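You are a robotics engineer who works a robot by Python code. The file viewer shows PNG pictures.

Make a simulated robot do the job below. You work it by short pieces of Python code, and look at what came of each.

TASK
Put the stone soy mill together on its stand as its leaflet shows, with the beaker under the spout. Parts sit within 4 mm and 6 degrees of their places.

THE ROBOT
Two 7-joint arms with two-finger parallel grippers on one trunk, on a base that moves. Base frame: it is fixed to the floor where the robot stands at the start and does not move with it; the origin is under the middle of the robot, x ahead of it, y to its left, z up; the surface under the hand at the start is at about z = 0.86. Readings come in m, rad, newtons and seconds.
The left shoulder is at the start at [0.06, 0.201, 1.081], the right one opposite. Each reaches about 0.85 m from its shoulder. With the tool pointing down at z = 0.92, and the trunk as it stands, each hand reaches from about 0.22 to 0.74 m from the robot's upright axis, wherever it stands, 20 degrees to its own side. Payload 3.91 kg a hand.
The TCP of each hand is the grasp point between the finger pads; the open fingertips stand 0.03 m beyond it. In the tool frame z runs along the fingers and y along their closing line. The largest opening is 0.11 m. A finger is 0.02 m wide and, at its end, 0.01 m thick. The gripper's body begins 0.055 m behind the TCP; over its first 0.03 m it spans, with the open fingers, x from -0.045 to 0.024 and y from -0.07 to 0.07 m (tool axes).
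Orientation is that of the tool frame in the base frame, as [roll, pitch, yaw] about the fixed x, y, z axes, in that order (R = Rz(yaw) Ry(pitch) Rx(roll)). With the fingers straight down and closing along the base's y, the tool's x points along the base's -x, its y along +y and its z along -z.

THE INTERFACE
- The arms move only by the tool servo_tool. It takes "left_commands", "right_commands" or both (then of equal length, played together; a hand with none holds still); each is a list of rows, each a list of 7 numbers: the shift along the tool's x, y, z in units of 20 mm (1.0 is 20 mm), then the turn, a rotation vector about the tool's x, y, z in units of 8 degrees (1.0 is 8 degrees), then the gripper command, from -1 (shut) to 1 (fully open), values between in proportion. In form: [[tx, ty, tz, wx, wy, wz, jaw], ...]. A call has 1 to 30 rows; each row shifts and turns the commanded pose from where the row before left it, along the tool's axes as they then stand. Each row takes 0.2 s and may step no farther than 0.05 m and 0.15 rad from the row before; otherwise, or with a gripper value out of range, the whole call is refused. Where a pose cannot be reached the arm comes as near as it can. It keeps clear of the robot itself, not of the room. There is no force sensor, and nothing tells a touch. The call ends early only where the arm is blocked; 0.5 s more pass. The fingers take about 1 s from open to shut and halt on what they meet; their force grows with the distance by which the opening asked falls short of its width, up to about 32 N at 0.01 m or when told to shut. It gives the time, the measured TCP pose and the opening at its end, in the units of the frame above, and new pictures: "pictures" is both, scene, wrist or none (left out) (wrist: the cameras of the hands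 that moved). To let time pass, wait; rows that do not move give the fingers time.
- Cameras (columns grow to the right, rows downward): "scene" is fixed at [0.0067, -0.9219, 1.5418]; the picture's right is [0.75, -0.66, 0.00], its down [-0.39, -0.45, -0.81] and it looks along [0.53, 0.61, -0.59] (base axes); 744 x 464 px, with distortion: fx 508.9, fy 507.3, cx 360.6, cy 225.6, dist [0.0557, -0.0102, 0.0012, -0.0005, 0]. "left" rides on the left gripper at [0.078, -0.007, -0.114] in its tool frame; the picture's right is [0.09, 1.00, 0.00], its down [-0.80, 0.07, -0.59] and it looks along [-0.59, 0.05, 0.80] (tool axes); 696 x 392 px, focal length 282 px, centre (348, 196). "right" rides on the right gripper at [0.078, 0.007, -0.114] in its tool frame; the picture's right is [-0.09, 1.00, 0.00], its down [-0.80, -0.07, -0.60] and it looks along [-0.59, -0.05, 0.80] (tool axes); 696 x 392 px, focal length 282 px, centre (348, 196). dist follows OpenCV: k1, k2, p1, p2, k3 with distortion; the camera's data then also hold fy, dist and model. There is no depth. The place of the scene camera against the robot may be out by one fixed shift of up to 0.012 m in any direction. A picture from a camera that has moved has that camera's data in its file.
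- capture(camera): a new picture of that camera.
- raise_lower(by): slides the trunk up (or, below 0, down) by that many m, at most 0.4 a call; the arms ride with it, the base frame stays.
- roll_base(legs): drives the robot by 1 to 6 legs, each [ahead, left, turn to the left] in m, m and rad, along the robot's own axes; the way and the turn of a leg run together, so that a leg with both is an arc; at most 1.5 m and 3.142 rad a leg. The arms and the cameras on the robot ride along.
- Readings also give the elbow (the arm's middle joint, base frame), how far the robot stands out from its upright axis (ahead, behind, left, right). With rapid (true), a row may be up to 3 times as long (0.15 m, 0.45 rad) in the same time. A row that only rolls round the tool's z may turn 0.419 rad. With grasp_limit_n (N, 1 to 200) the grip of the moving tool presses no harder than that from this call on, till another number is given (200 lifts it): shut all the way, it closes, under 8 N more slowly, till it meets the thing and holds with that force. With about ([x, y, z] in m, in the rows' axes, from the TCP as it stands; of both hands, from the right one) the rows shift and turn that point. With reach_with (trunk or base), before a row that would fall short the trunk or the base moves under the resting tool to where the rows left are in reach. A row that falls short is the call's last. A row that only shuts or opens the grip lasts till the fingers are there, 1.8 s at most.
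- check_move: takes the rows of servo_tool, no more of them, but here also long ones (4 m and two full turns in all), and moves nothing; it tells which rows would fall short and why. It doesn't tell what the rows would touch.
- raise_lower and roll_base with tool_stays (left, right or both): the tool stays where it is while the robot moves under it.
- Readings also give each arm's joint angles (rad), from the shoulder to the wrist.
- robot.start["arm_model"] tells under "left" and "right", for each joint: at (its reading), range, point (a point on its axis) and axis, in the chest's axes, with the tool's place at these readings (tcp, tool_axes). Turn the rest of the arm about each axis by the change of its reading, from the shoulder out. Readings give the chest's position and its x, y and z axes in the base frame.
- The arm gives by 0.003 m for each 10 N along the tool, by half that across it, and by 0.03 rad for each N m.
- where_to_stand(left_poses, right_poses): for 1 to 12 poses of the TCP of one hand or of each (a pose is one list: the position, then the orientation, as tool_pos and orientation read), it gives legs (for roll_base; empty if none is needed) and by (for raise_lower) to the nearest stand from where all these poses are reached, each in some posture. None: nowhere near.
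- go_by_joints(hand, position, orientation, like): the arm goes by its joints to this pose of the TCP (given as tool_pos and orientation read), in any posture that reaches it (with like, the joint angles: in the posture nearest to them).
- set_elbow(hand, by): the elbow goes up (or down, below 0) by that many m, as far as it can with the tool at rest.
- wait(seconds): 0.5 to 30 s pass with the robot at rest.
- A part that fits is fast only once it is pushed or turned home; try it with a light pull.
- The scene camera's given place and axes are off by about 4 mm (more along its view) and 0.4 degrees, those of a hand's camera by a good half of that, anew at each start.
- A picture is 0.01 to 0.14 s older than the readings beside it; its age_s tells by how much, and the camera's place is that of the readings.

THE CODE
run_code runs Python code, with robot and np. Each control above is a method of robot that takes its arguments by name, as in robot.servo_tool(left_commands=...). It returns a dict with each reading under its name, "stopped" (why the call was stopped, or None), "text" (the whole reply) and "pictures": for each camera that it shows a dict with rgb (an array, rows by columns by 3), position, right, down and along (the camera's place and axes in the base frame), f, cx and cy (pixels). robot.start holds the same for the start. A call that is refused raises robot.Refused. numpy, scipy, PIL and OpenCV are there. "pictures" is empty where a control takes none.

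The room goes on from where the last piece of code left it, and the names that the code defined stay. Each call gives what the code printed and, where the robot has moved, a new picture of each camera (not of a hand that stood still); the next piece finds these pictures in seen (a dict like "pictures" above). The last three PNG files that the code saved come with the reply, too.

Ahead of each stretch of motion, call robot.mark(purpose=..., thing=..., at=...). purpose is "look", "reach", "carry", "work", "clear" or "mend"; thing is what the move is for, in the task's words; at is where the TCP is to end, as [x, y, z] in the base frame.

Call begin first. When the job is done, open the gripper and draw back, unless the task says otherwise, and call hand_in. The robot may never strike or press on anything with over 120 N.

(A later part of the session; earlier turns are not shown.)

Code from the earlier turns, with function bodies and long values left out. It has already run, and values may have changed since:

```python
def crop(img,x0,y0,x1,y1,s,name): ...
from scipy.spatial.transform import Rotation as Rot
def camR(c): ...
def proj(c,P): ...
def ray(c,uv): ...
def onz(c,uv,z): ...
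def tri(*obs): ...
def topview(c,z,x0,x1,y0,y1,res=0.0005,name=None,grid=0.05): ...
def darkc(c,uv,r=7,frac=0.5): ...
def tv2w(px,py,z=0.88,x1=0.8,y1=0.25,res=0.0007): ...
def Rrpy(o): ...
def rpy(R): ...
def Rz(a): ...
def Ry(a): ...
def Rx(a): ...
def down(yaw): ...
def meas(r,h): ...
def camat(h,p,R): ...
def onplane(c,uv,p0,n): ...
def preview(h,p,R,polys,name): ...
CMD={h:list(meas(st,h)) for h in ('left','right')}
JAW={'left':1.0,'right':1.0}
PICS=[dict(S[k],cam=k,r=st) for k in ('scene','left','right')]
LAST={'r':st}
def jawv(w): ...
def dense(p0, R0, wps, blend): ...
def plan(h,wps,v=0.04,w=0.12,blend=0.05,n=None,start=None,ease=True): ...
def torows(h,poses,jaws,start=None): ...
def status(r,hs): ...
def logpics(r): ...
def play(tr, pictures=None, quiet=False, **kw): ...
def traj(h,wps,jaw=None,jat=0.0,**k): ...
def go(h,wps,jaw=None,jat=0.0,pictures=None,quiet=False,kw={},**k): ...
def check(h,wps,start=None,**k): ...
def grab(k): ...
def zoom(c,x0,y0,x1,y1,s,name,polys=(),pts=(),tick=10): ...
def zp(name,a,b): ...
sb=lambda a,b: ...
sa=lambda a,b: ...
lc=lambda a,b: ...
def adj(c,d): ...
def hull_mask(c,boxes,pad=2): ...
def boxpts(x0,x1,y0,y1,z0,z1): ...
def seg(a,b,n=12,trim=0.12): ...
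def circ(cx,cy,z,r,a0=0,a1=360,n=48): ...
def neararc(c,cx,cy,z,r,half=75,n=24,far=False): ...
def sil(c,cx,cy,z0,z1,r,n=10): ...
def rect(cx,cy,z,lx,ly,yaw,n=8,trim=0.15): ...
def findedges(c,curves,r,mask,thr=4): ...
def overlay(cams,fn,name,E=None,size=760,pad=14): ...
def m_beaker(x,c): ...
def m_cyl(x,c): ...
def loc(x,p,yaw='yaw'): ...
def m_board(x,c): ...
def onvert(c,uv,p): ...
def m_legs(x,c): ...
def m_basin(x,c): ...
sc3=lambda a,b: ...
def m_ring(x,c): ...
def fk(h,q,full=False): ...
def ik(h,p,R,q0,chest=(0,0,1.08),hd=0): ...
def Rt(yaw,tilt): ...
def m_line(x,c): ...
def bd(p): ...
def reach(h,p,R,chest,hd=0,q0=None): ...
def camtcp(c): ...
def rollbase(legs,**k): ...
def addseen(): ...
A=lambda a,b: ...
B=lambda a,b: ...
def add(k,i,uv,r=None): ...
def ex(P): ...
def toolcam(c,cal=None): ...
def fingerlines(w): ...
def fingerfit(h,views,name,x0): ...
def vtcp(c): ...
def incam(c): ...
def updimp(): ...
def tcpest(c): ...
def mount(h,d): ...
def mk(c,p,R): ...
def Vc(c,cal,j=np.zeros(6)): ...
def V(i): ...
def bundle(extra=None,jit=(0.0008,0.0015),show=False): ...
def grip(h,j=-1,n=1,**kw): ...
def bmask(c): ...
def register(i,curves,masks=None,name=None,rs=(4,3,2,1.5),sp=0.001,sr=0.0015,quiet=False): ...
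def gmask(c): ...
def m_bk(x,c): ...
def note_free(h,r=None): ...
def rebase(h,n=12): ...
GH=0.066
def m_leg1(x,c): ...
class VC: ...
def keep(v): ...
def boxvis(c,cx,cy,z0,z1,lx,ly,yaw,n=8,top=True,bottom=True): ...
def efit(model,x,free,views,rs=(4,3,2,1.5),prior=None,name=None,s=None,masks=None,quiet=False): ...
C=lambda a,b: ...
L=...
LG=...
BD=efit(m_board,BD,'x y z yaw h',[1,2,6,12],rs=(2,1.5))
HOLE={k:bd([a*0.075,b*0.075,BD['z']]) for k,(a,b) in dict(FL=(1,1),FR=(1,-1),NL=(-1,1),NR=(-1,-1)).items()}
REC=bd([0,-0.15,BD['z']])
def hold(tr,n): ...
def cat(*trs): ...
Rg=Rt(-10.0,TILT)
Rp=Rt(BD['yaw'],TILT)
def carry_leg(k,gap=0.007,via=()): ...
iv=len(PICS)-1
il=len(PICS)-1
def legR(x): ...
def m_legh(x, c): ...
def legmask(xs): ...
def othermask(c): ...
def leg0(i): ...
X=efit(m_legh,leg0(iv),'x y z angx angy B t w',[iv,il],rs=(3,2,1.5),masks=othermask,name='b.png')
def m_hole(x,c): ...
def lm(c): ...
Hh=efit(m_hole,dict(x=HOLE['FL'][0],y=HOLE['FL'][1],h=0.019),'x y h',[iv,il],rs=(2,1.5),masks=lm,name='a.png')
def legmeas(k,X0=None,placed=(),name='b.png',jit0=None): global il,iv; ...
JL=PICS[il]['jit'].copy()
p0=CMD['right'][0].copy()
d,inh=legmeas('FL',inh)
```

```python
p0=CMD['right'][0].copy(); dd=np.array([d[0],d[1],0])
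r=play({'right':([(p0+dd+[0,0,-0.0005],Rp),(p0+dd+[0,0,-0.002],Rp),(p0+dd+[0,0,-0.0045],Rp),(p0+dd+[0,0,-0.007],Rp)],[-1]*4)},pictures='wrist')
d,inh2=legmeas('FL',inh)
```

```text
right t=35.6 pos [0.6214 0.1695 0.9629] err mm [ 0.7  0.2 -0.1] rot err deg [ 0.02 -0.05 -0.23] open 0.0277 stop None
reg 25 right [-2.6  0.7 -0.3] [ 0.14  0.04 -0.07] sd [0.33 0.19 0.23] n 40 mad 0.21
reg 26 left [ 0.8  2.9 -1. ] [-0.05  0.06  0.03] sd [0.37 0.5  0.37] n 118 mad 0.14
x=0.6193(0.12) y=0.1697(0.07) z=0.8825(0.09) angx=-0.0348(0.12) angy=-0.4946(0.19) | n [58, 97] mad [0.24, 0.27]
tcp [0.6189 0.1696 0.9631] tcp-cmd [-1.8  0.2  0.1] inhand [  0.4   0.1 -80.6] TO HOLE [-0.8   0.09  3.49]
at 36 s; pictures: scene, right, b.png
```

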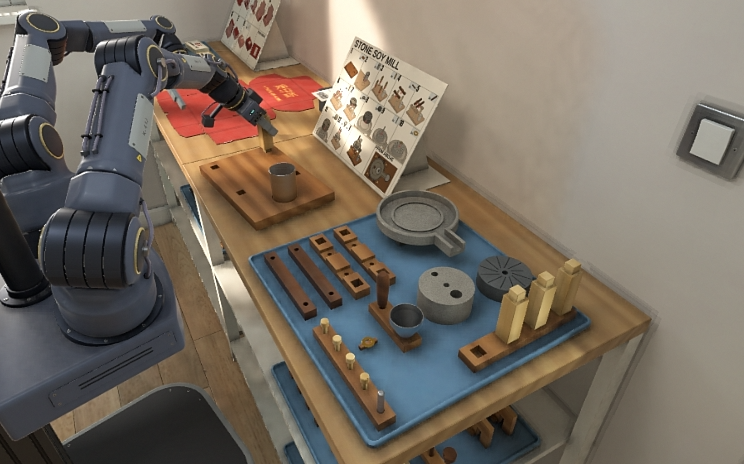

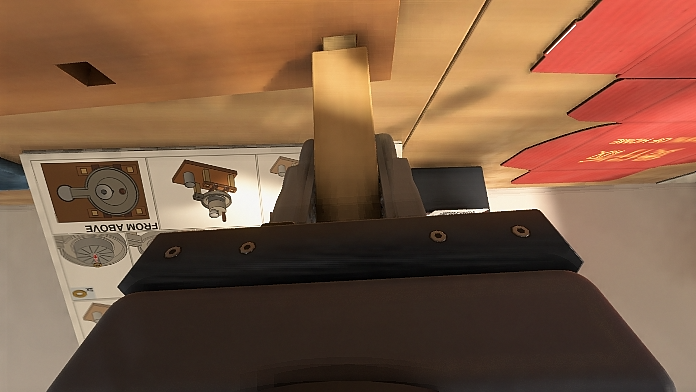

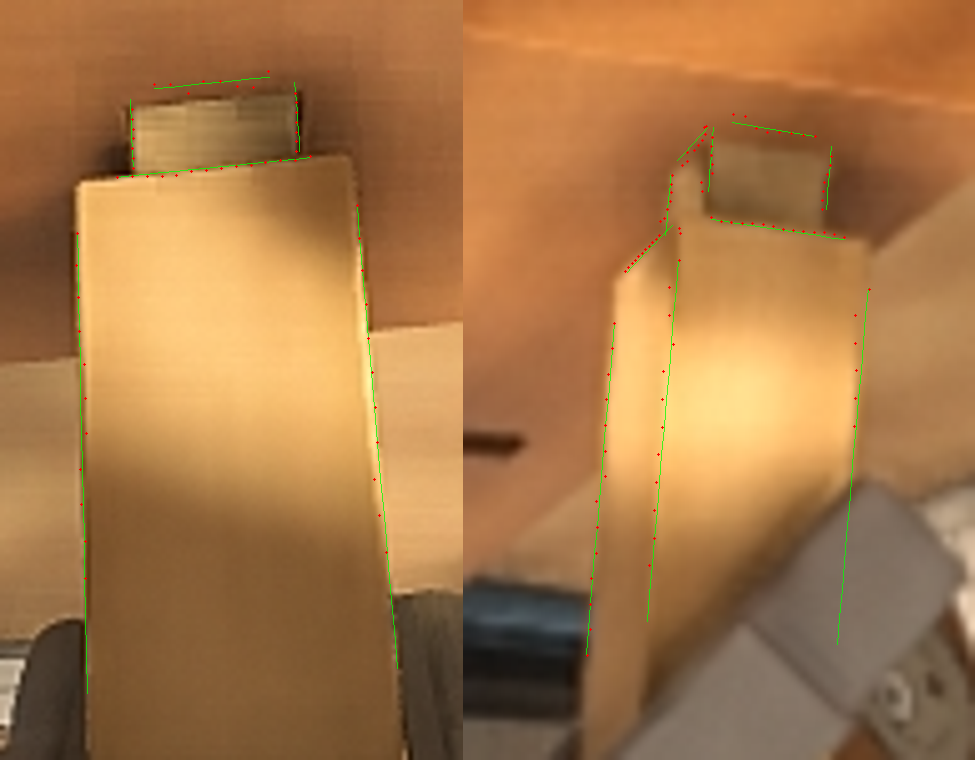

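```python
def vz(masks,curves=None,jit0=(-0.002,0,-0.0007)):
    i=len(PICS)-1; PICS[i]['jit']=np.r_[jit0,0,0,0]
    register(i,curves or (lambda c:m_board(BD,c)),masks(i),sp=0.002,sr=0.002,rs=(5,3,2,1.5),quiet=True); p=vtcp(V(i))[0]; print('  vis tcp',p,'tcp-cmd',((p-CMD['right'][0])*1e3).round(1)); return p
p0=CMD['right'][0].copy()
robot.mark(purpose='work',thing='leg',at=(HOLE['FL']+[0,0,0.0648]).tolist())
r=go('right',[(p0+[-0.0003,0,-0.0125],Rp)],v=0.005,pictures='wrist'); vz(lambda i:legmask([leg0(i)]))
r=go('right',[(p0+[-0.0003,0,-0.0185],Rp)],v=0.004,pictures='wrist'); 
d,inh2=legmeas('FL',inh,jit0=(-0.002,0,-0.0007))
```

```text
right t=36.8 pos [0.621  0.1693 0.9528] err mm [ 0.6 -0.   2.3] rot err deg [ 0.25 -0.01  0.01] open 0.0277 stop None
  vis tcp [0.6182 0.1694 0.9515] tcp-cmd [-2.2  0.1  1. ]
right t=37.9 pos [0.6209 0.1694 0.9528] err mm [0.5 0.1 8.3] rot err deg [ 0.11 -0.11 -0.1 ] open 0.0277 stop None
reg 28 right [-2.8  0.3 -1. ] [ 0.11  0.08 -0.03] sd [0.34 0.15 0.21] n 41 mad 0.17
reg 29 left [ 0.8  2.8 -1.2] [-0.06 -0.01  0.03] sd [0.42 0.58 0.42] n 117 mad 0.21
x=0.6186(0.20) y=0.1697(0.12) z=0.8709(0.09) angx=-0.0923(0.16) angy=-0.3478(0.29) | n [44, 79] mad [0.17, 0.23]
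tcp [0.6183 0.1695 0.9513] tcp-cmd [-2.1  0.2  6.7] inhand [  0.3   0.1 -80.4] TO HOLE [-0.13  0.09 15.16]
at 38 s; pictures: scene, right, b.png
```

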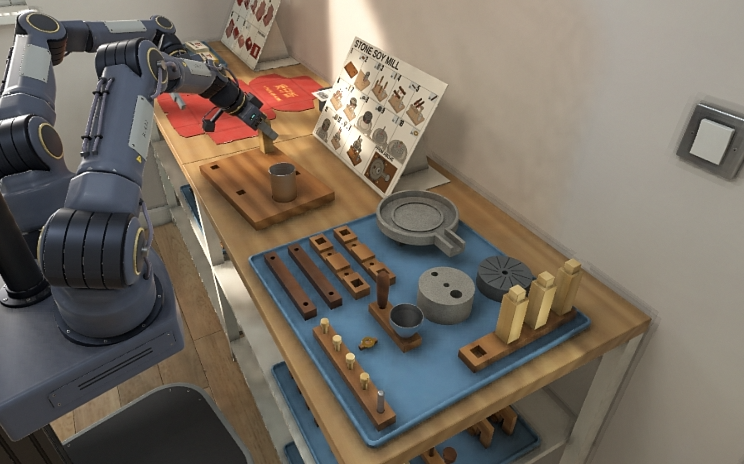

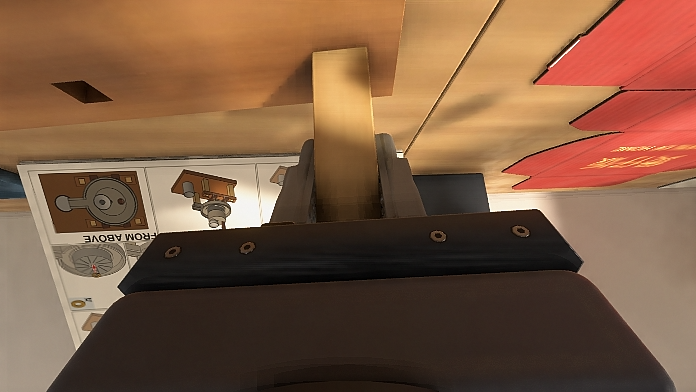

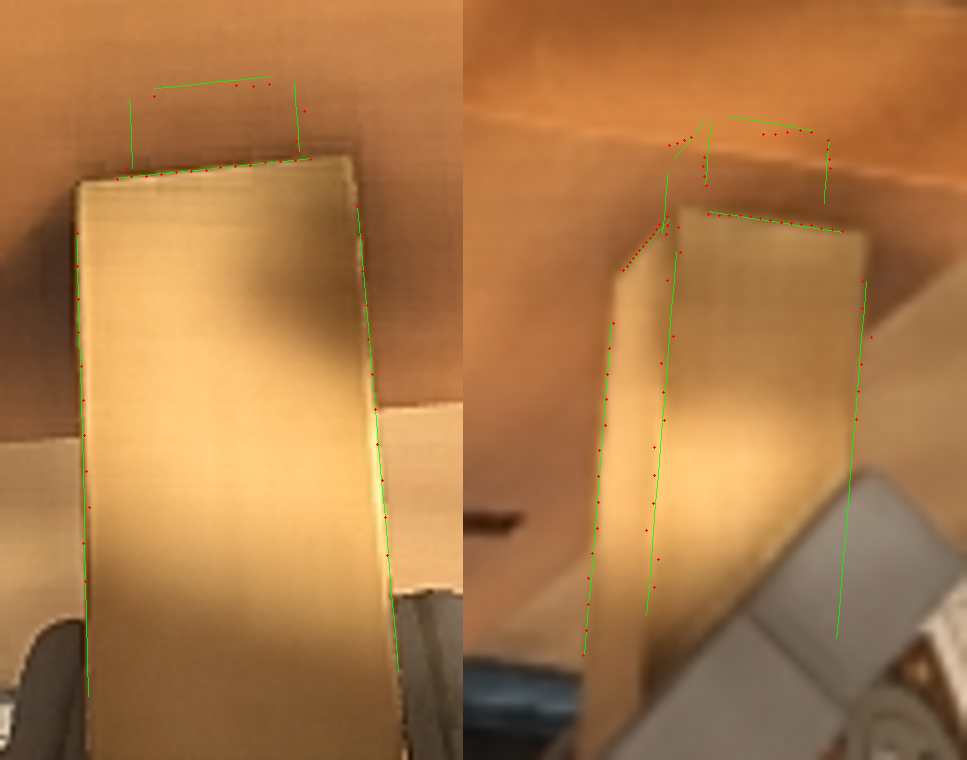

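```python
p1=CMD['right'][0].copy()
r=play({'right':hold(traj('right',[(p1+[0,0,0.0067+0.0025],Rp)],v=0.006),1)},pictures='wrist')
d,inh2=legmeas('FL',inh,jit0=(-0.002,0,-0.0007))
```

```text
right t=39.3 pos [0.6209 0.1698 0.9552] err mm [0.5 0.5 1.5] rot err deg [ 0.06 -0.11 -0.13] open 0.0277 stop None
reg 30 right [-3.2  0.2 -1.4] [ 0.16  0.04 -0.06] sd [0.32 0.17 0.2 ] n 41 mad 0.15
reg 31 left [ 0.8  2.8 -1. ] [-0.05  0.02  0.02] sd [0.4  0.55 0.37] n 115 mad 0.18
x=0.6186(0.20) y=0.1695(0.14) z=0.8728(0.11) angx=-0.1142(0.17) angy=-0.2430(0.29) | n [41, 86] mad [0.21, 0.41]
tcp [0.6183 0.1694 0.9533] tcp-cmd [-2.1  0.1 -0.4] inhand [  0.3   0.1 -80.6] TO HOLE [-0.1   0.26 13.26]
at 39 s; pictures: scene, b.png
```

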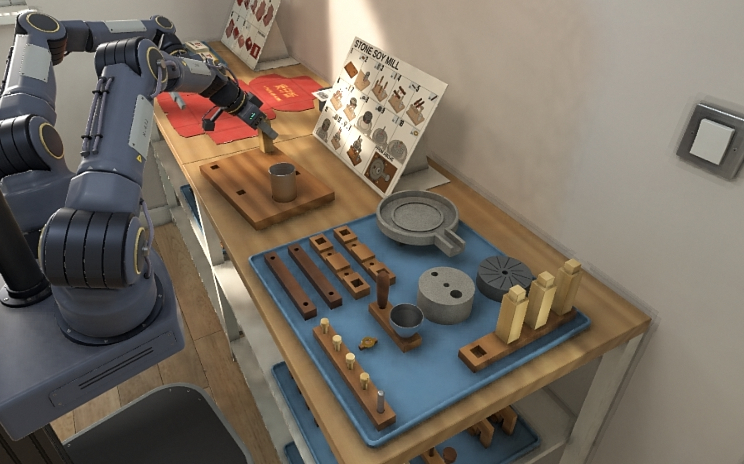

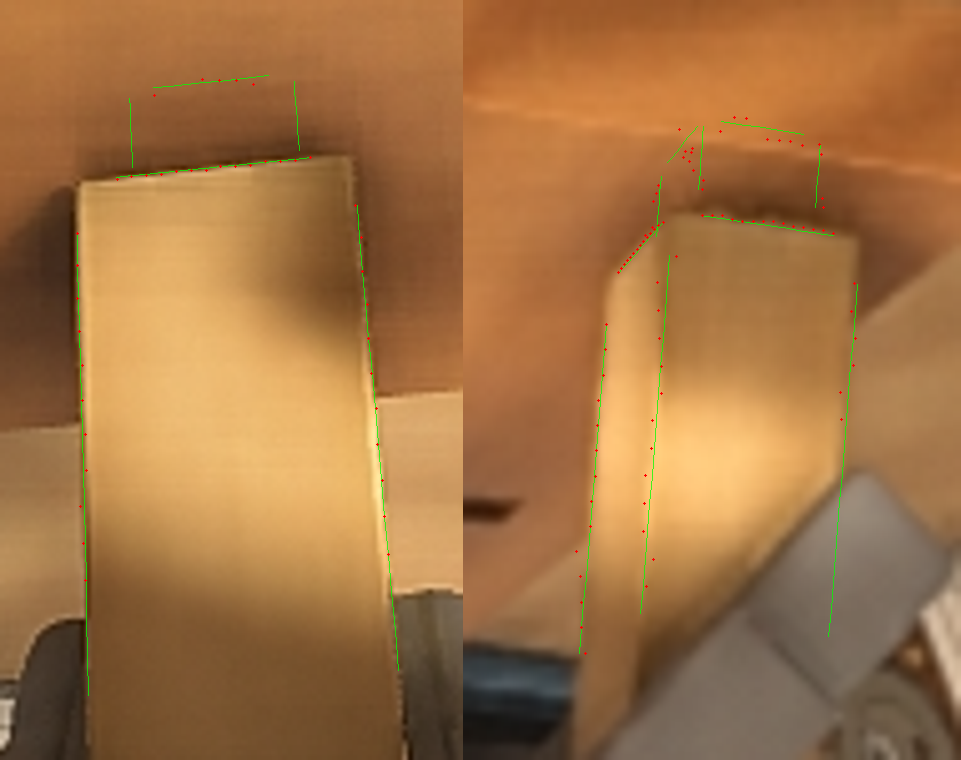

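```python
p1=CMD['right'][0].copy()
robot.mark(purpose='work',thing='leg',at=(HOLE['FL']+[0,0,0.0648]).tolist())
r=go('right',[(p1+[0,0,0.0155],Rp)],v=0.008,pictures='wrist')
d,inh2=legmeas('FL',inh,jit0=(-0.002,0,-0.0007))
```

```text
right t=40.4 pos [0.6196 0.1711 0.97  ] err mm [-0.8  1.8  0.8] rot err deg [-0.03 -0.1  -0.1 ] open 0.0277 stop None
reg 32 right [-2.5  0.2 -1.2] [ 0.08  0.09 -0.04] sd [0.37 0.19 0.24] n 40 mad 0.23
reg 33 left [ 0.8  3.2 -0.8] [-0.03  0.02  0.01] sd [0.38 0.48 0.33] n 120 mad 0.18
x=0.6182(0.10) y=0.1703(0.07) z=0.8880(0.08) angx=-0.0137(0.13) angy=-0.0808(0.17) | n [60, 99] mad [0.2, 0.17]
tcp [0.618  0.1703 0.9687] tcp-cmd [-2.4  1.  -0.6] inhand [  0.2  -0.  -80.7] TO HOLE [ 0.27 -0.52 -1.97]
at 40 s; pictures: scene, right, b.png
```

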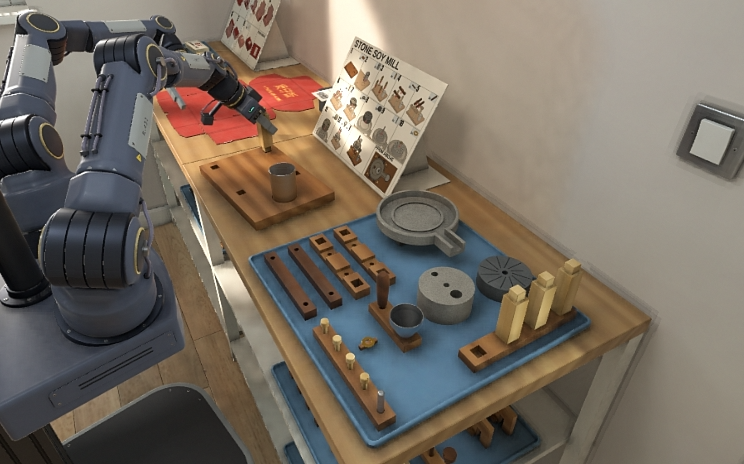

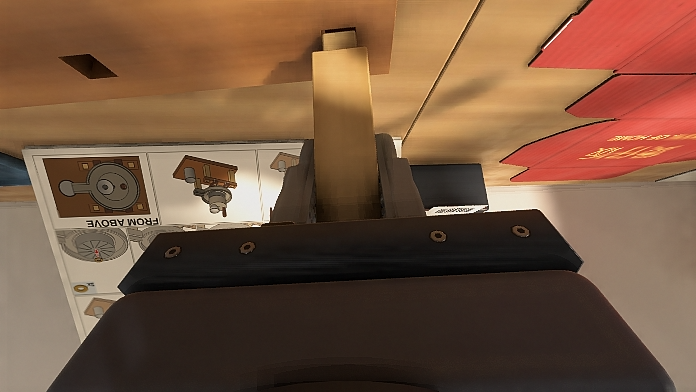

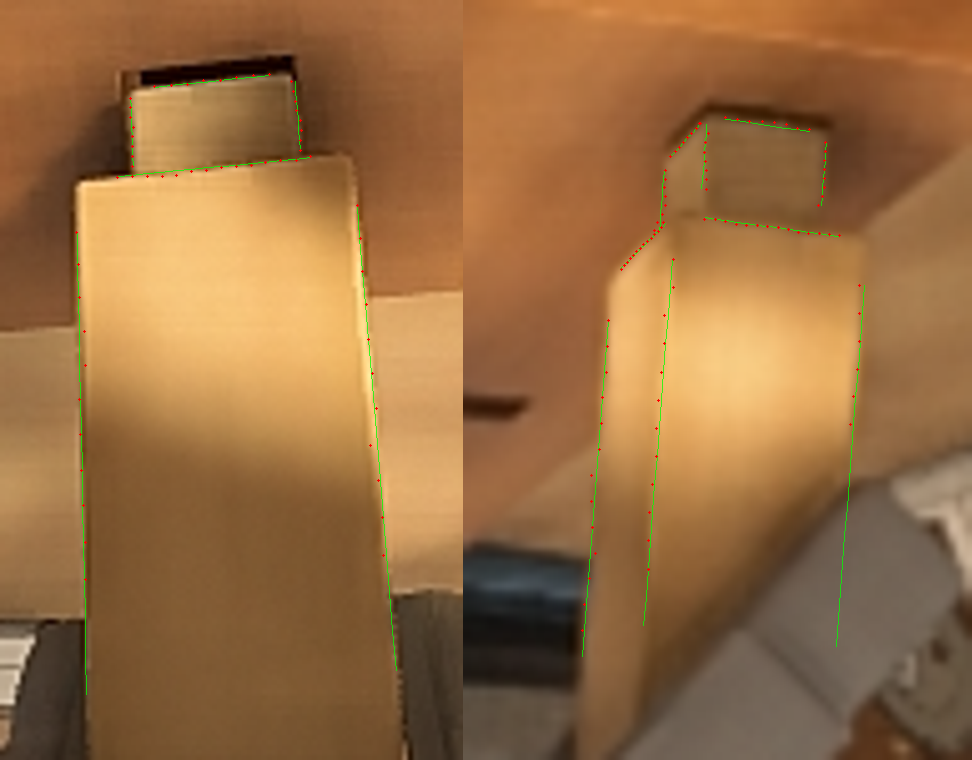

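```python
p1=CMD['right'][0].copy()
r=play({'right':hold(traj('right',[(np.r_[p1[:2],0.9513-0.009],Rp)],v=0.005),1)},pictures='wrist'); zs=vz(lambda i:legmask([leg0(i)]))[2]
d,inh2=legmeas('FL',inh,jit0=(-0.002,0,-0.0007))
if zs<0.953:
    r=play({'right':hold(traj('right',[(np.r_[p1[:2],zs+0.0005+0.0012],Rp)],v=0.005),1)},pictures='wrist')
    d,inh2=legmeas('FL',inh,jit0=(-0.002,0,-0.0007))
```

```text
right t=42.4 pos [0.6208 0.1694 0.9519] err mm [0.4 0.1 9.6] rot err deg [ 0.14 -0.23 -0.06] open 0.0277 stop None
  vis tcp [0.6185 0.1695 0.9513] tcp-cmd [-1.9  0.1  9. ]
reg 34 right [-2.5  0.3 -1.1] [ 0.09  0.06 -0.01] sd [0.33 0.15 0.21] n 41 mad 0.19
reg 35 left [ 0.8  3.1 -1. ] [-0.06  0.03  0.03] sd [0.42 0.57 0.41] n 116 mad 0.18
x=0.6188(0.20) y=0.1696(0.13) z=0.8708(0.09) angx=-0.1218(0.17) angy=-0.0699(0.29) | n [41, 77] mad [0.17, 0.25]
tcp [0.6185 0.1695 0.9513] tcp-cmd [-1.9  0.1  9. ] inhand [  0.4   0.1 -80.5] TO HOLE [-0.33  0.21 15.26]
right t=43.5 pos [0.6206 0.1695 0.9523] err mm [ 0.2  0.2 -0.7] rot err deg [-0.09 -0.21 -0.25] open 0.0277 stop None
reg 36 right [-2.4  0.8 -0.6] [ 0.18  0.05 -0.08] sd [0.34 0.15 0.21] n 41 mad 0.19
reg 37 left [ 0.9  3.2 -0.8] [-0.03  0.07  0.02] sd [0.36 0.48 0.34] n 115 mad 0.16
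x=0.6187(0.18) y=0.1696(0.13) z=0.8712(0.09) angx=-0.2476(0.17) angy=-0.2209(0.26) | n [45, 83] mad [0.17, 0.2]
tcp [0.6183 0.1697 0.9517] tcp-cmd [-2.1  0.3 -1.3] inhand [  0.4  -0.1 -80.5] TO HOLE [-0.18  0.16 14.83]
at 44 s; pictures: scene, right, b.png
```

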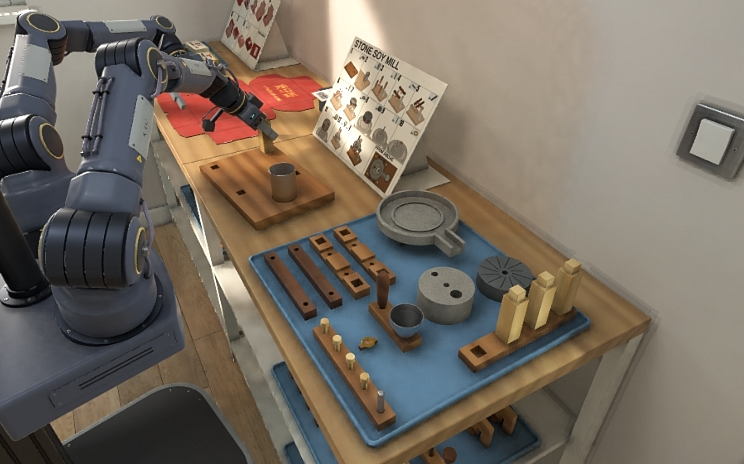

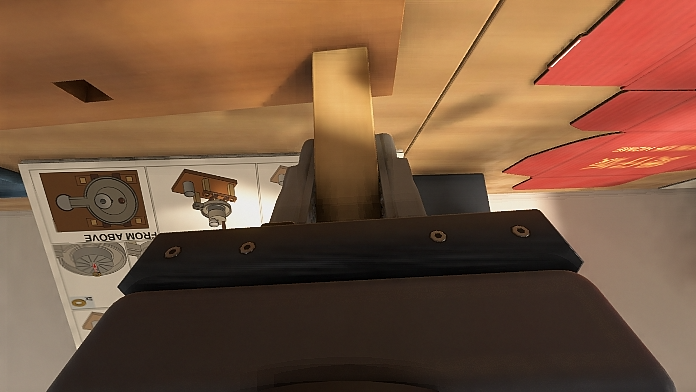

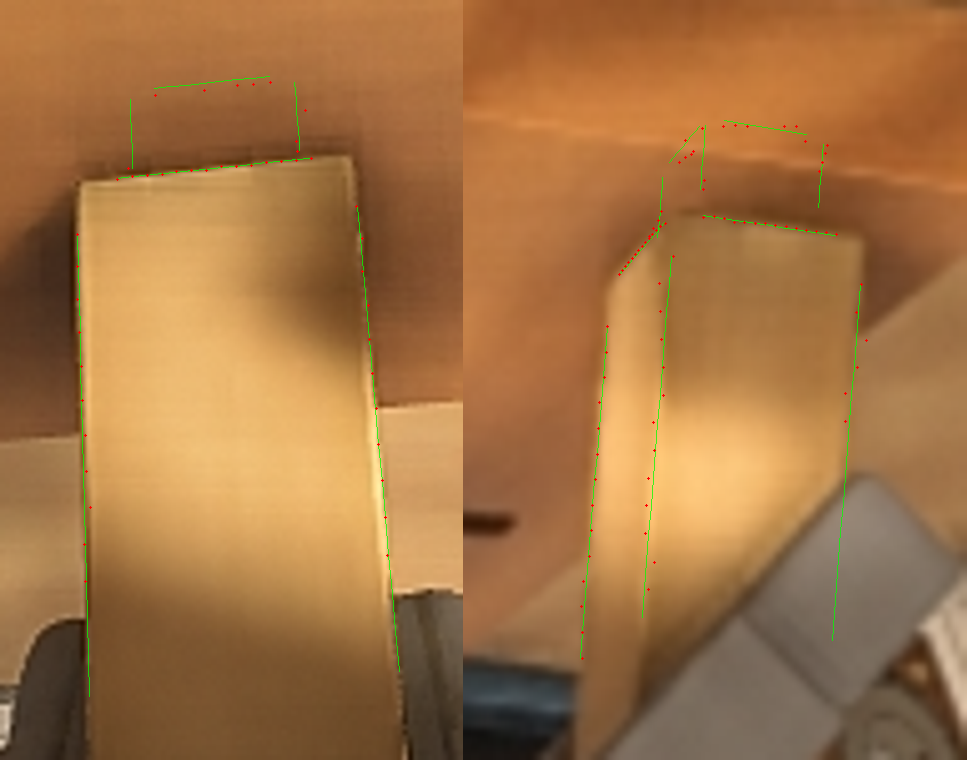

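```python
LEGP=[loc(dict(LG,yaw=-10.0),[i*LG['d'],0,0]) for i in range(4)]; ZL=L['z0']
def to_leg(i,back=0.06):
    p0,R0=CMD['right'][0].copy(),CMD['right'][1].copy()
    robot.mark(purpose='clear',thing='leg',at=(p0-0.08*R0[:,2]).tolist())
    grip('right',jawv(0.056),quiet=True)
    g=LEGP[i]+[0,0,ZL+GH]; hov=g-back*Rg[:,2]
    robot.mark(purpose='reach',thing='leg',at=hov.tolist())
    a=p0-0.09*R0[:,2]+[0,0,0.035]
    r=go('right',[(a,R0),(hov+[-0.02,0.10,0.06],Rg),(hov,Rg)],blend=[0.03,0.08],pictures='wrist'); note_free('right')
    return len(PICS)-1
def fit_leg(i,iv,j0=(-0.0015,0.001,-0.0006)):
    PICS[iv]['jit']=np.r_[j0,0,0,0]
    return efit(m_leg1,dict(L,x=LEGP[i][0],y=LEGP[i][1]),'x y z0',[iv],rs=(5,3,2,1.5),name='a.png',prior={'x':0.0015,'z0':0.0015})
iv=to_leg(1); L2=fit_leg(1,iv); print(LEGP[1])
```

```text
right t=50.7 pos [ 0.532  -0.6444  0.9976] err mm [ 0.9 -0.5 -0.1] rot err deg [ 0.05 -0.11  0.4 ] open 0.0564 stop None
x=0.5681(0.16) y=-0.6493(0.06) z0=0.8838(0.12) | n [92] mad [0.24]
[ 0.5674 -0.6503  0.    ]
at 51 s; pictures: scene, right, a.png
```

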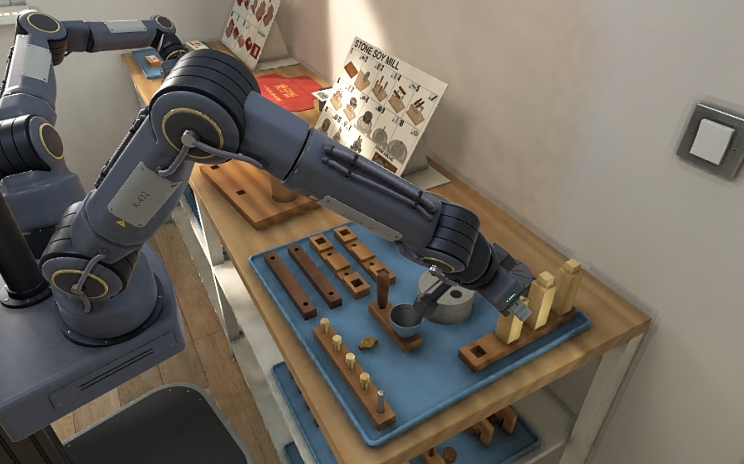

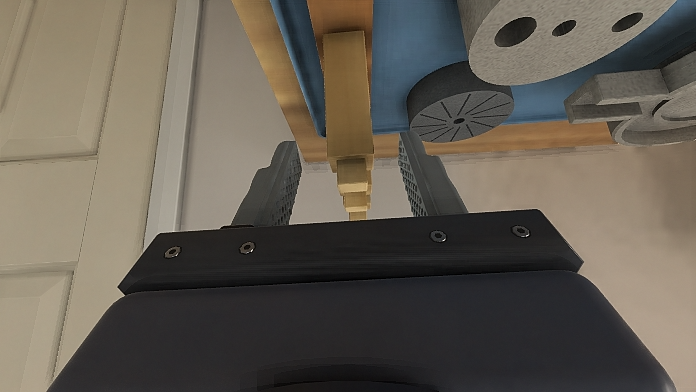

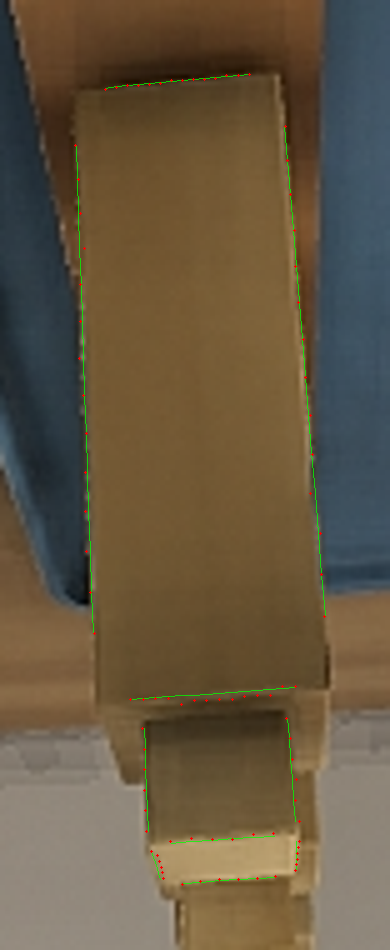

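```python
def pick_leg(Lx,iv):
    q,Rq=vtcp(V(iv)); off=(CMD['right'][0]-q); print('off',off)
    g=np.array([Lx['x'],Lx['y'],Lx['z0']+GH-0.0005])
    robot.mark(purpose='reach',thing='leg',at=g.tolist())
    r=go('right',[(g+off,Rg)],v=0.025,quiet=True); note_free('right')
    r=grip('right'); assert 0.026<r['right_opening']<0.03
def carry_leg(k,gap=0.004,bias=(0.0018,-0.0003,0.0005),top=1.075):
    p0,R0=CMD['right'][0].copy(),CMD['right'][1].copy(); hov=HOLE[k]+[0,0,0.0806+gap]+bias
    robot.mark(purpose='carry',thing='leg',at=hov.tolist())
    up=p0+[0,0,0.03]
    t1=traj('right',[(up,R0)],v=0.016,ease=False)
    t2=traj('right',[(np.r_[p0[:2],top],R0),(np.r_[hov[:2],top],Rp),(hov+[0,0,0.006],Rp)],start=(up,R0),blend=0.06)
    t3=([(hov+[0,0,0.002],Rp),(hov,Rp)],[-1,-1])
    r=play({'right':cat(t1,t2,t3)},pictures='wrist'); note_free('right')
pick_leg(L2,iv); carry_leg('FR'); d,inh=legmeas('FR',placed=['FL'],jit0=(-0.002,0,-0.0007))
```

```text
off [0.0004 0.0001 0.0008]
right t=53.3 pos [ 0.569  -0.6495  0.9501] err mm [ 0.5 -0.3 -0. ] rot err deg [-0.06  0.08  0.06] open 0.0273 stop None
right t=59.8 pos [0.61   0.0188 0.9705] err mm [ 1.  -1.1 -0.6] rot err deg [-0.05 -0.33  0.13] open 0.0273 stop None
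reg 39 right [-1.5  0.1 -1.2] [ 0.09 -0.   -0.07] sd [0.55 1.99 0.53] n 18 mad 0.07
reg 40 left [ 0.5  0.5 -1.4] [ 0.03 -0.17 -0.04] sd [0.38 0.63 0.4 ] n 90 mad 0.14
x=0.6059(0.14) y=0.0186(0.06) z=0.8892(0.12) angx=-0.3405(0.12) angy=-0.1238(0.20) | n [60, 99] mad [0.2, 0.26]
tcp [0.6082 0.0188 0.9691] tcp-cmd [-0.8 -1.1 -2.1] inhand [ -2.3  -0.2 -79.9] TO HOLE [ 1.28  1.55 -3.14]
at 60 s; pictures: scene, right, b.png
```

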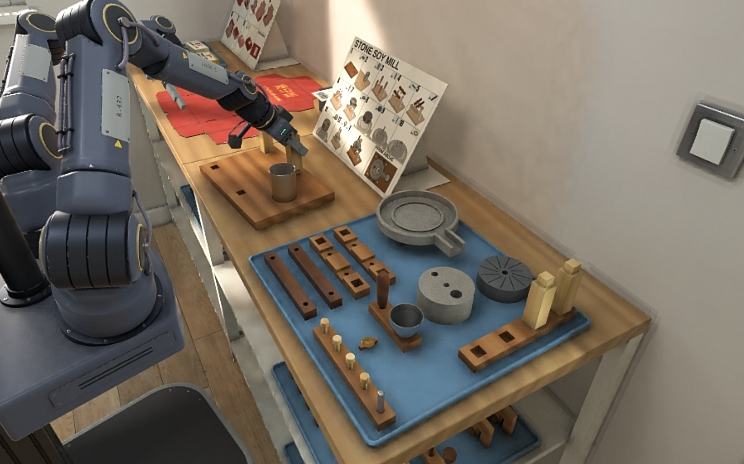

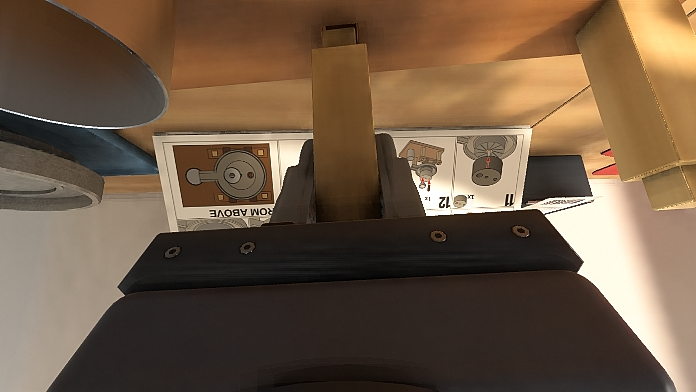

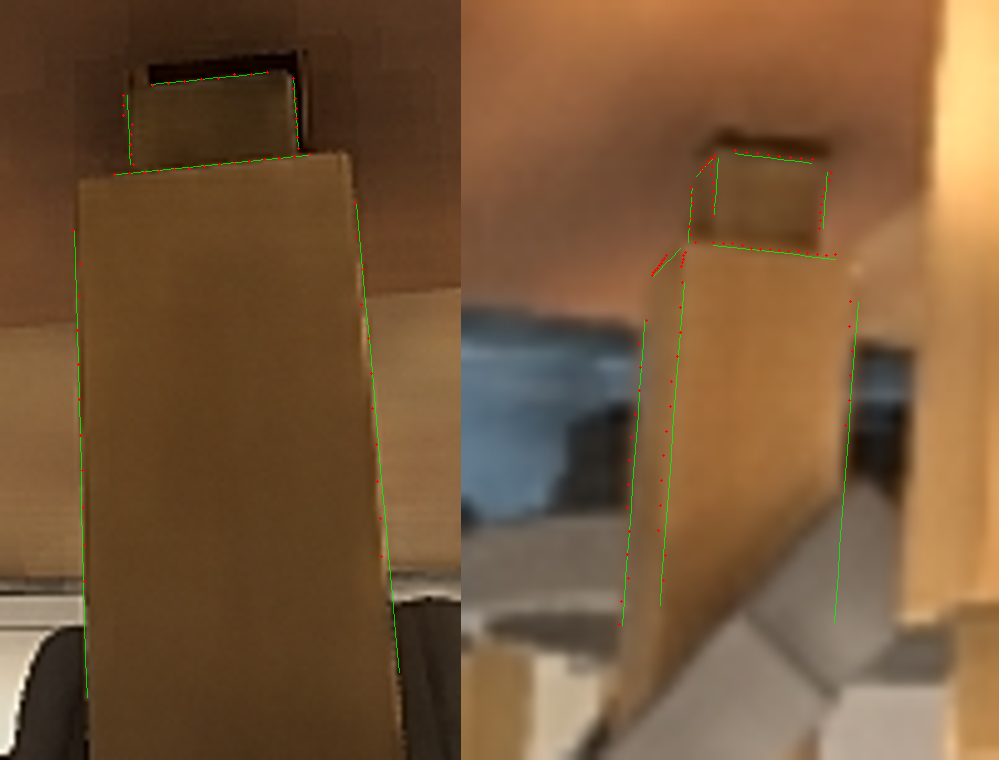

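```python
def m_board2(k):
    def f(c):
        return m_board(dict(BD,h=0.0188),c)+rect(*HOLE[k][:2],BD['z'],0.0189,0.0189,BD['yaw'],24,0.06)
    return f
def tight(X,placed):
    pm=[dict(x=HOLE[q][0],y=HOLE[q][1],z=BD['z']-0.016,yaw=BD['yaw'],angx=0,angy=0) for q in placed]
    def f(c):
        R=legR(X); o=np.array([X['x'],X['y'],X['z']])
        return legmask(pm)(c)|hull_mask(c,[o+boxpts(-.0088,.0088,-.0088,.0088,0,0.03)@R.T,o+boxpts(-.014,.014,-.014,.014,0.016,0.125)@R.T],1)
    return f
def legmeas(k,placed=(),name='b.png',jit0=(-0.002,0,-0.0007),new=True,X0=None):
    global iv,il,X
    if new: iv=len(PICS)-1; assert PICS[iv]['cam']=='right'; grab('left'); il=len(PICS)-1
    PICS[iv]['jit']=np.r_[jit0,0,0,0]; PICS[il]['jit']=JL.copy()
    pm=[dict(x=HOLE[q][0],y=HOLE[q][1],z=BD['z']-0.016,yaw=BD['yaw'],angx=0,angy=0) for q in placed]
    register(iv,lambda c:m_board(BD,c),legmask([leg0(iv)]+pm),sp=0.002,sr=0.002,rs=(6,4,3,2,1.5),quiet=True); register(il,lambda c:m_board(BD,c),legmask([leg0(iv)]+pm),sp=0.002,sr=0.002,rs=(2,1.5),quiet=True)
    X=leg0(iv); X.update(B=0.0158,t=0.0175,w=0.0277)
    for it in range(3):
        p=vtcp(V(iv))[0]
        X=efit(m_legh,X,'x y z angx angy',[iv,il],rs=(3,2,1.5) if it==0 else (2,1.5),masks=lambda c:othermask(c)|(legmask(pm)(c) if c['cam']=='left' and k[1]=='R' and False else 0),name=name if it==2 else None,prior={'angx':0.3,'angy':0.4},quiet=it<2)
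        if it<2:
            register(iv,m_board2(k),tight(X,placed),sp=0.002,sr=0.002,rs=(3,2,1.5),quiet=it<1); register(il,m_board2(k),tight(X,placed),sp=0.002,sr=0.002,rs=(2,1.5),quiet=it<1)
            dp=vtcp(V(iv))[0]-p; X.update(x=X['x']+dp[0],y=X['y']+dp[1],z=X['z']+dp[2],angx=0,angy=0)
    d=HOLE[k]-[X['x'],X['y'],X['z']]; inh=(np.array([X['x'],X['y'],X['z']])-p)
    print('tcp',p,'tcp-cmd',((p-CMD['right'][0])*1e3).round(1),'inhand',(inh*1e3).round(1),'TO HOLE',(d*1e3).round(2))
    overlay([V(iv),V(il)],lambda c:rect(*HOLE[k][:2],BD['z'],0.0189,0.0189,BD['yaw'],2,0)+rect(X['x'],X['y'],X['z'],0.0175,0.0175,BD['yaw'],2,0),'a.png')
    return d
d=legmeas('FR',placed=['FL'],new=False)
```

```text
reg 39 right [-1.7  1.8 -1. ] [ 0.06  0.01 -0.04] sd [0.38 0.16 0.45] n 53 mad 0.13
reg 40 left [ 0.8  1.  -1.1] [ 0.06 -0.12 -0.03] sd [0.34 0.57 0.38] n 129 mad 0.14
x=0.6059(0.12) y=0.0203(0.06) z=0.8893(0.09) angx=-0.2843(0.12) angy=-0.1110(0.19) | n [60, 99] mad [0.16, 0.15]
tcp [0.608  0.0205 0.9693] tcp-cmd [-1.   0.6 -1.9] inhand [ -2.1  -0.2 -80. ] TO HOLE [ 1.34 -0.11 -3.22]
at 60 s; pictures: b.png, a.png
```

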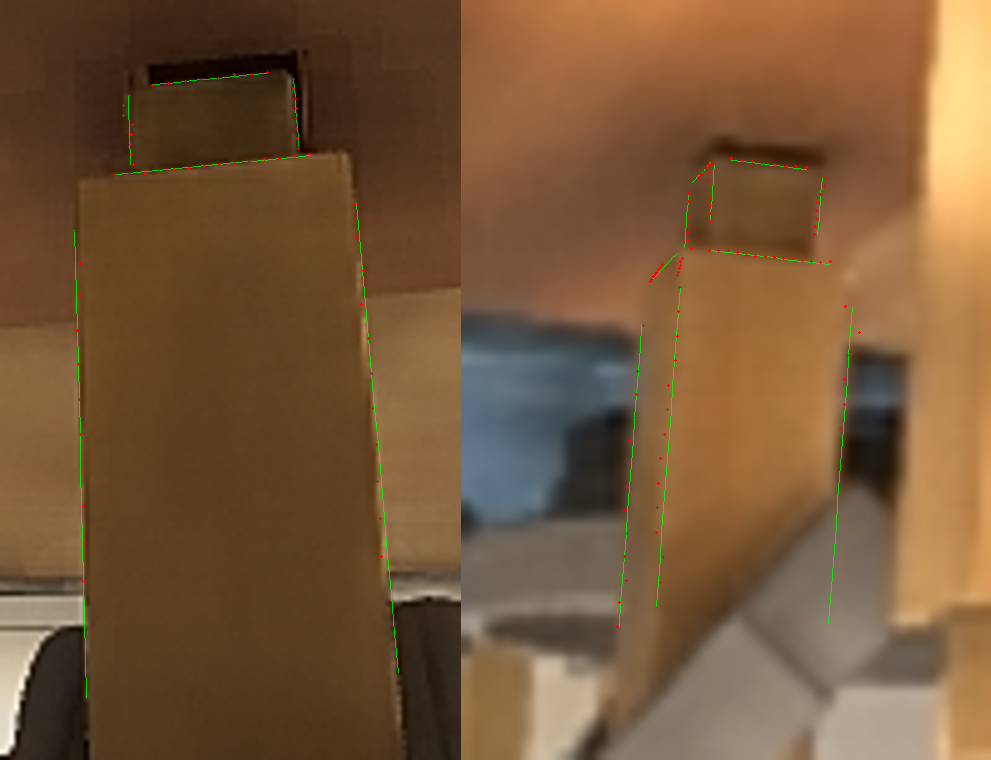

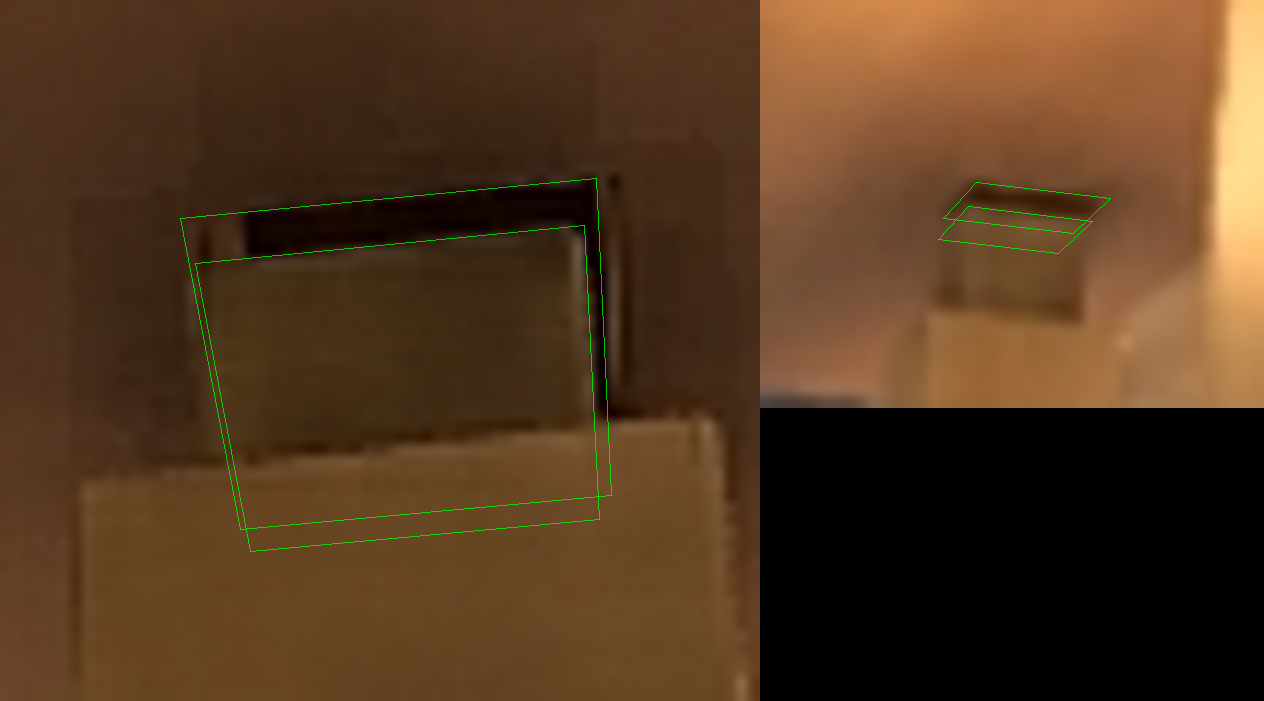

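```python
def insert(d,enter=0.004,depth=0.0153,press=0.005,thing='leg',tol=0.002,auto=True):
    p0,R=CMD['right'][0].copy(),CMD['right'][1].copy(); dd=np.array([d[0],d[1],0]); gap=-d[2]; z0=LAST['r']['right_tool_pos'][2]
    zs=[0.0005,max(gap-0.001,0.001),gap+0.0015,gap+enter]
    r=play({'right':([(p0+dd-[0,0,z],R) for z in zs],[JAW['right']]*4)},pictures='wrist')
    lag=r['right_tool_pos'][2]-(z0-gap-enter); print('lag',round(lag*1e3,1))
    if lag>tol or not auto: return False
    robot.mark(purpose='work',thing=thing,at=(p0+dd-[0,0,gap+depth]).tolist())
    r=go('right',[(p0+dd-[0,0,gap+depth+press],R)],v=0.006,pictures='wrist'); print('went down',round((z0-r['right_tool_pos'][2])*1e3,1),'expected',round((gap+depth)*1e3,1))
    return True
ok=insert([0.0013,0.0007,d[2]])
d=legmeas('FR',placed=['FL'])
```

```text
right t=61.0 pos [0.6109 0.0211 0.9651] err mm [0.6 0.5 1.2] rot err deg [-0.05 -0.27  0.13] open 0.0273 stop None
lag 1.8
right t=62.1 pos [0.6121 0.0207 0.9526] err mm [1.8 0.1 5. ] rot err deg [ 0.06 -0.22  0.15] open 0.0273 stop None
went down 17.9 expected 18.5
reg 42 right [-1.3  0.1 -1.9] [ 0.08  0.   -0.06] sd [1.65 2.   1.14] n 15 mad 0.11
reg 43 left [-0.1  0.4 -0.6] [-0.   -0.14 -0.1 ] sd [0.35 0.62 0.4 ] n 88 mad 0.13
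x=0.6068(0.24) y=0.0205(0.20) z=0.8722(0.14) angx=-0.1897(0.26) angy=-0.0706(0.31) | n [36, 77] mad [0.42, 0.32]
tcp [0.6105 0.0206 0.9509] tcp-cmd [0.1 0.  3.2] inhand [ -3.6  -0.2 -78.7] TO HOLE [ 0.37 -0.29 13.86]
at 62 s; pictures: scene, right, b.png, a.png
```

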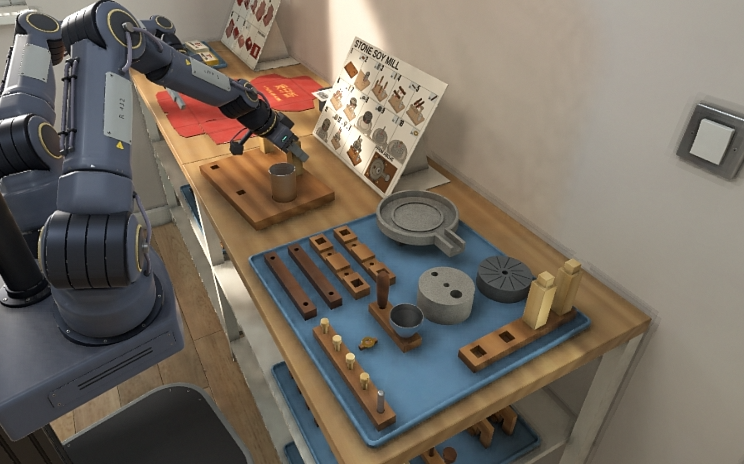

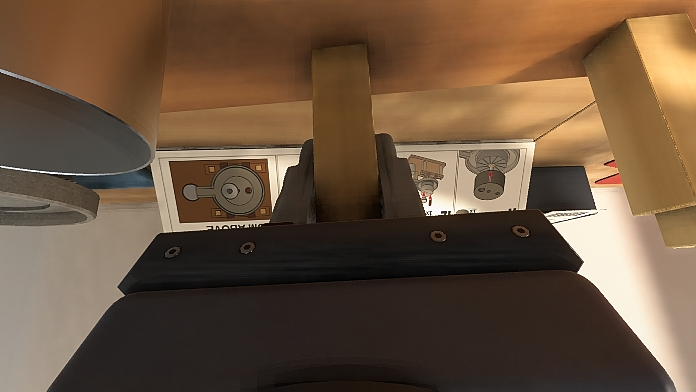

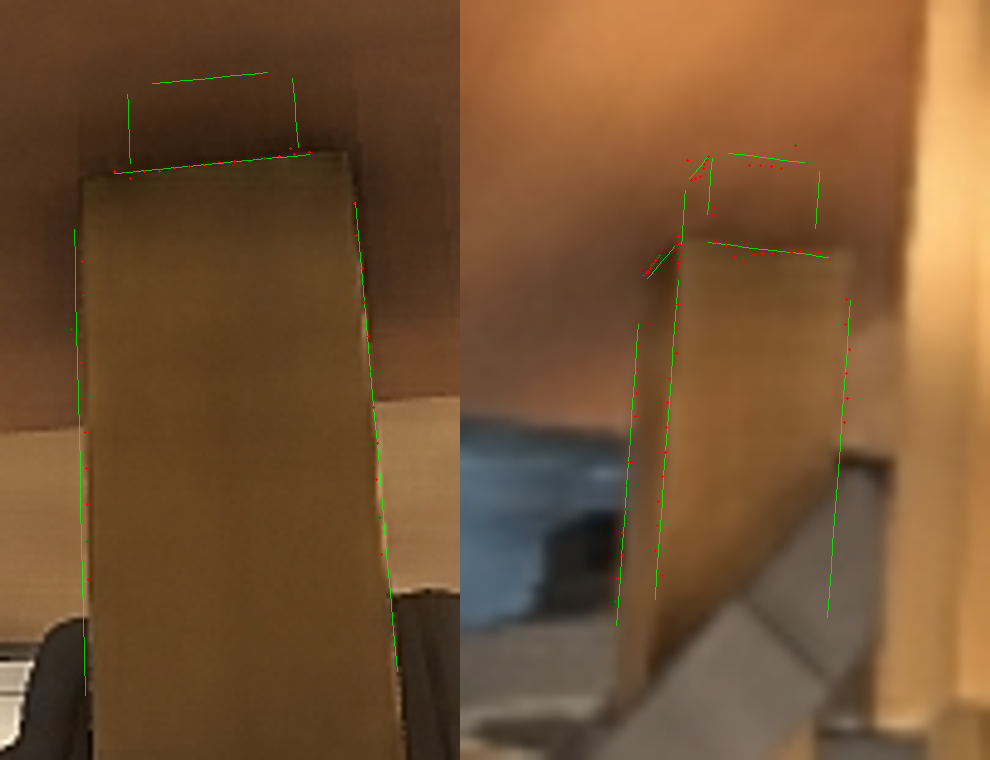

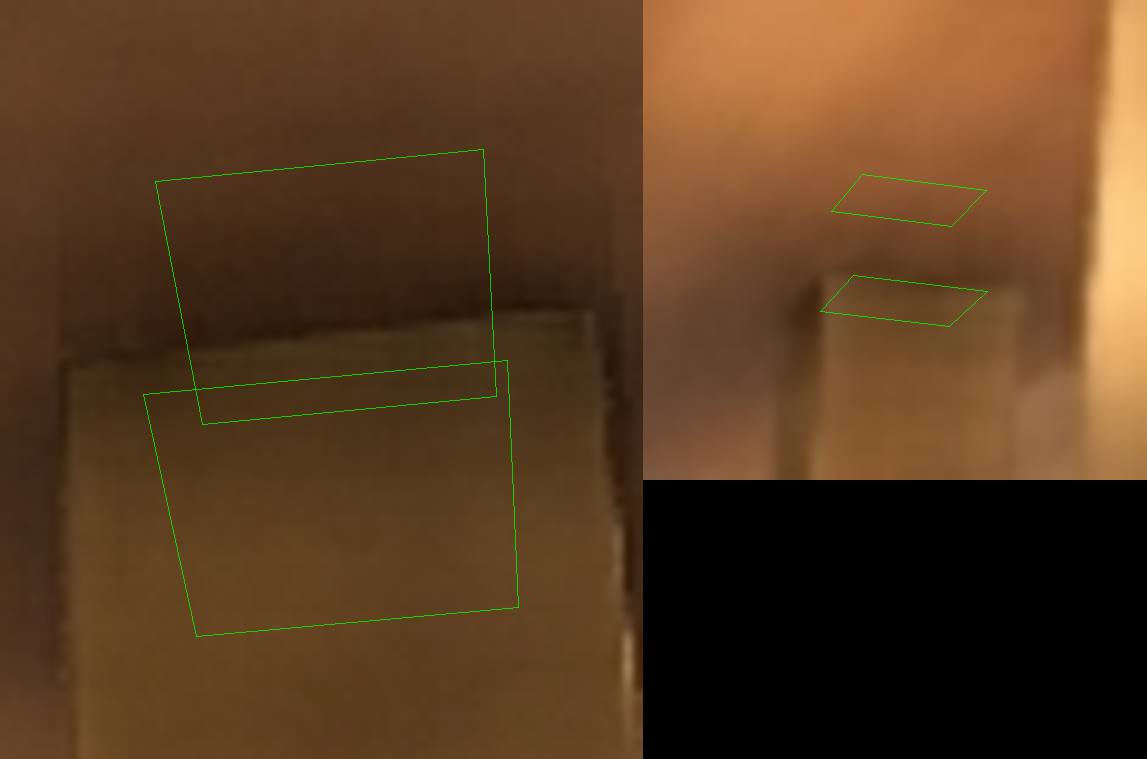

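```python
def release(w,up=0.004,h='right'):
    p0,R0=CMD[h][0].copy(),CMD[h][1].copy()
    return play({h:([(p0+[0,0,up],R0)]*2,[JAW[h],jawv(w)])},quiet=True)
def to_leg(i,back=0.06,up=0.004):
    p0,R0=CMD['right'][0].copy(),CMD['right'][1].copy()
    robot.mark(purpose='clear',thing='leg',at=(p0-0.08*R0[:,2]).tolist())
    r=release(0.056,up); print('open',r['right_opening']); p0=CMD['right'][0].copy()
    g=LEGP[i]+[0,0,ZL+GH]; hov=g-back*Rg[:,2]
    robot.mark(purpose='reach',thing='leg',at=hov.tolist())
    a=p0-0.09*R0[:,2]+[0,0,0.035]
    r=go('right',[(a,R0),(hov+[-0.02,0.10,0.06],Rg),(hov,Rg)],blend=[0.03,0.08],pictures='wrist'); note_free('right')
    return len(PICS)-1
iv=to_leg(2); L3=fit_leg(2,iv); print(LEGP[2])
cl=grab('left'); zoom(V(cl),230,10,460,200,5,'b.png')
```

```text
open 0.0563
right t=68.5 pos [ 0.5943 -0.653   0.9981] err mm [2.3 1.6 0.4] rot err deg [-0.08 -0.03  0.05] open 0.0563 stop None
x=0.6283(0.15) y=-0.6597(0.06) z0=0.8844(0.11) | n [92] mad [0.22]
[ 0.6284 -0.661   0.    ]
at 69 s; pictures: scene, right, a.png, b.png
```

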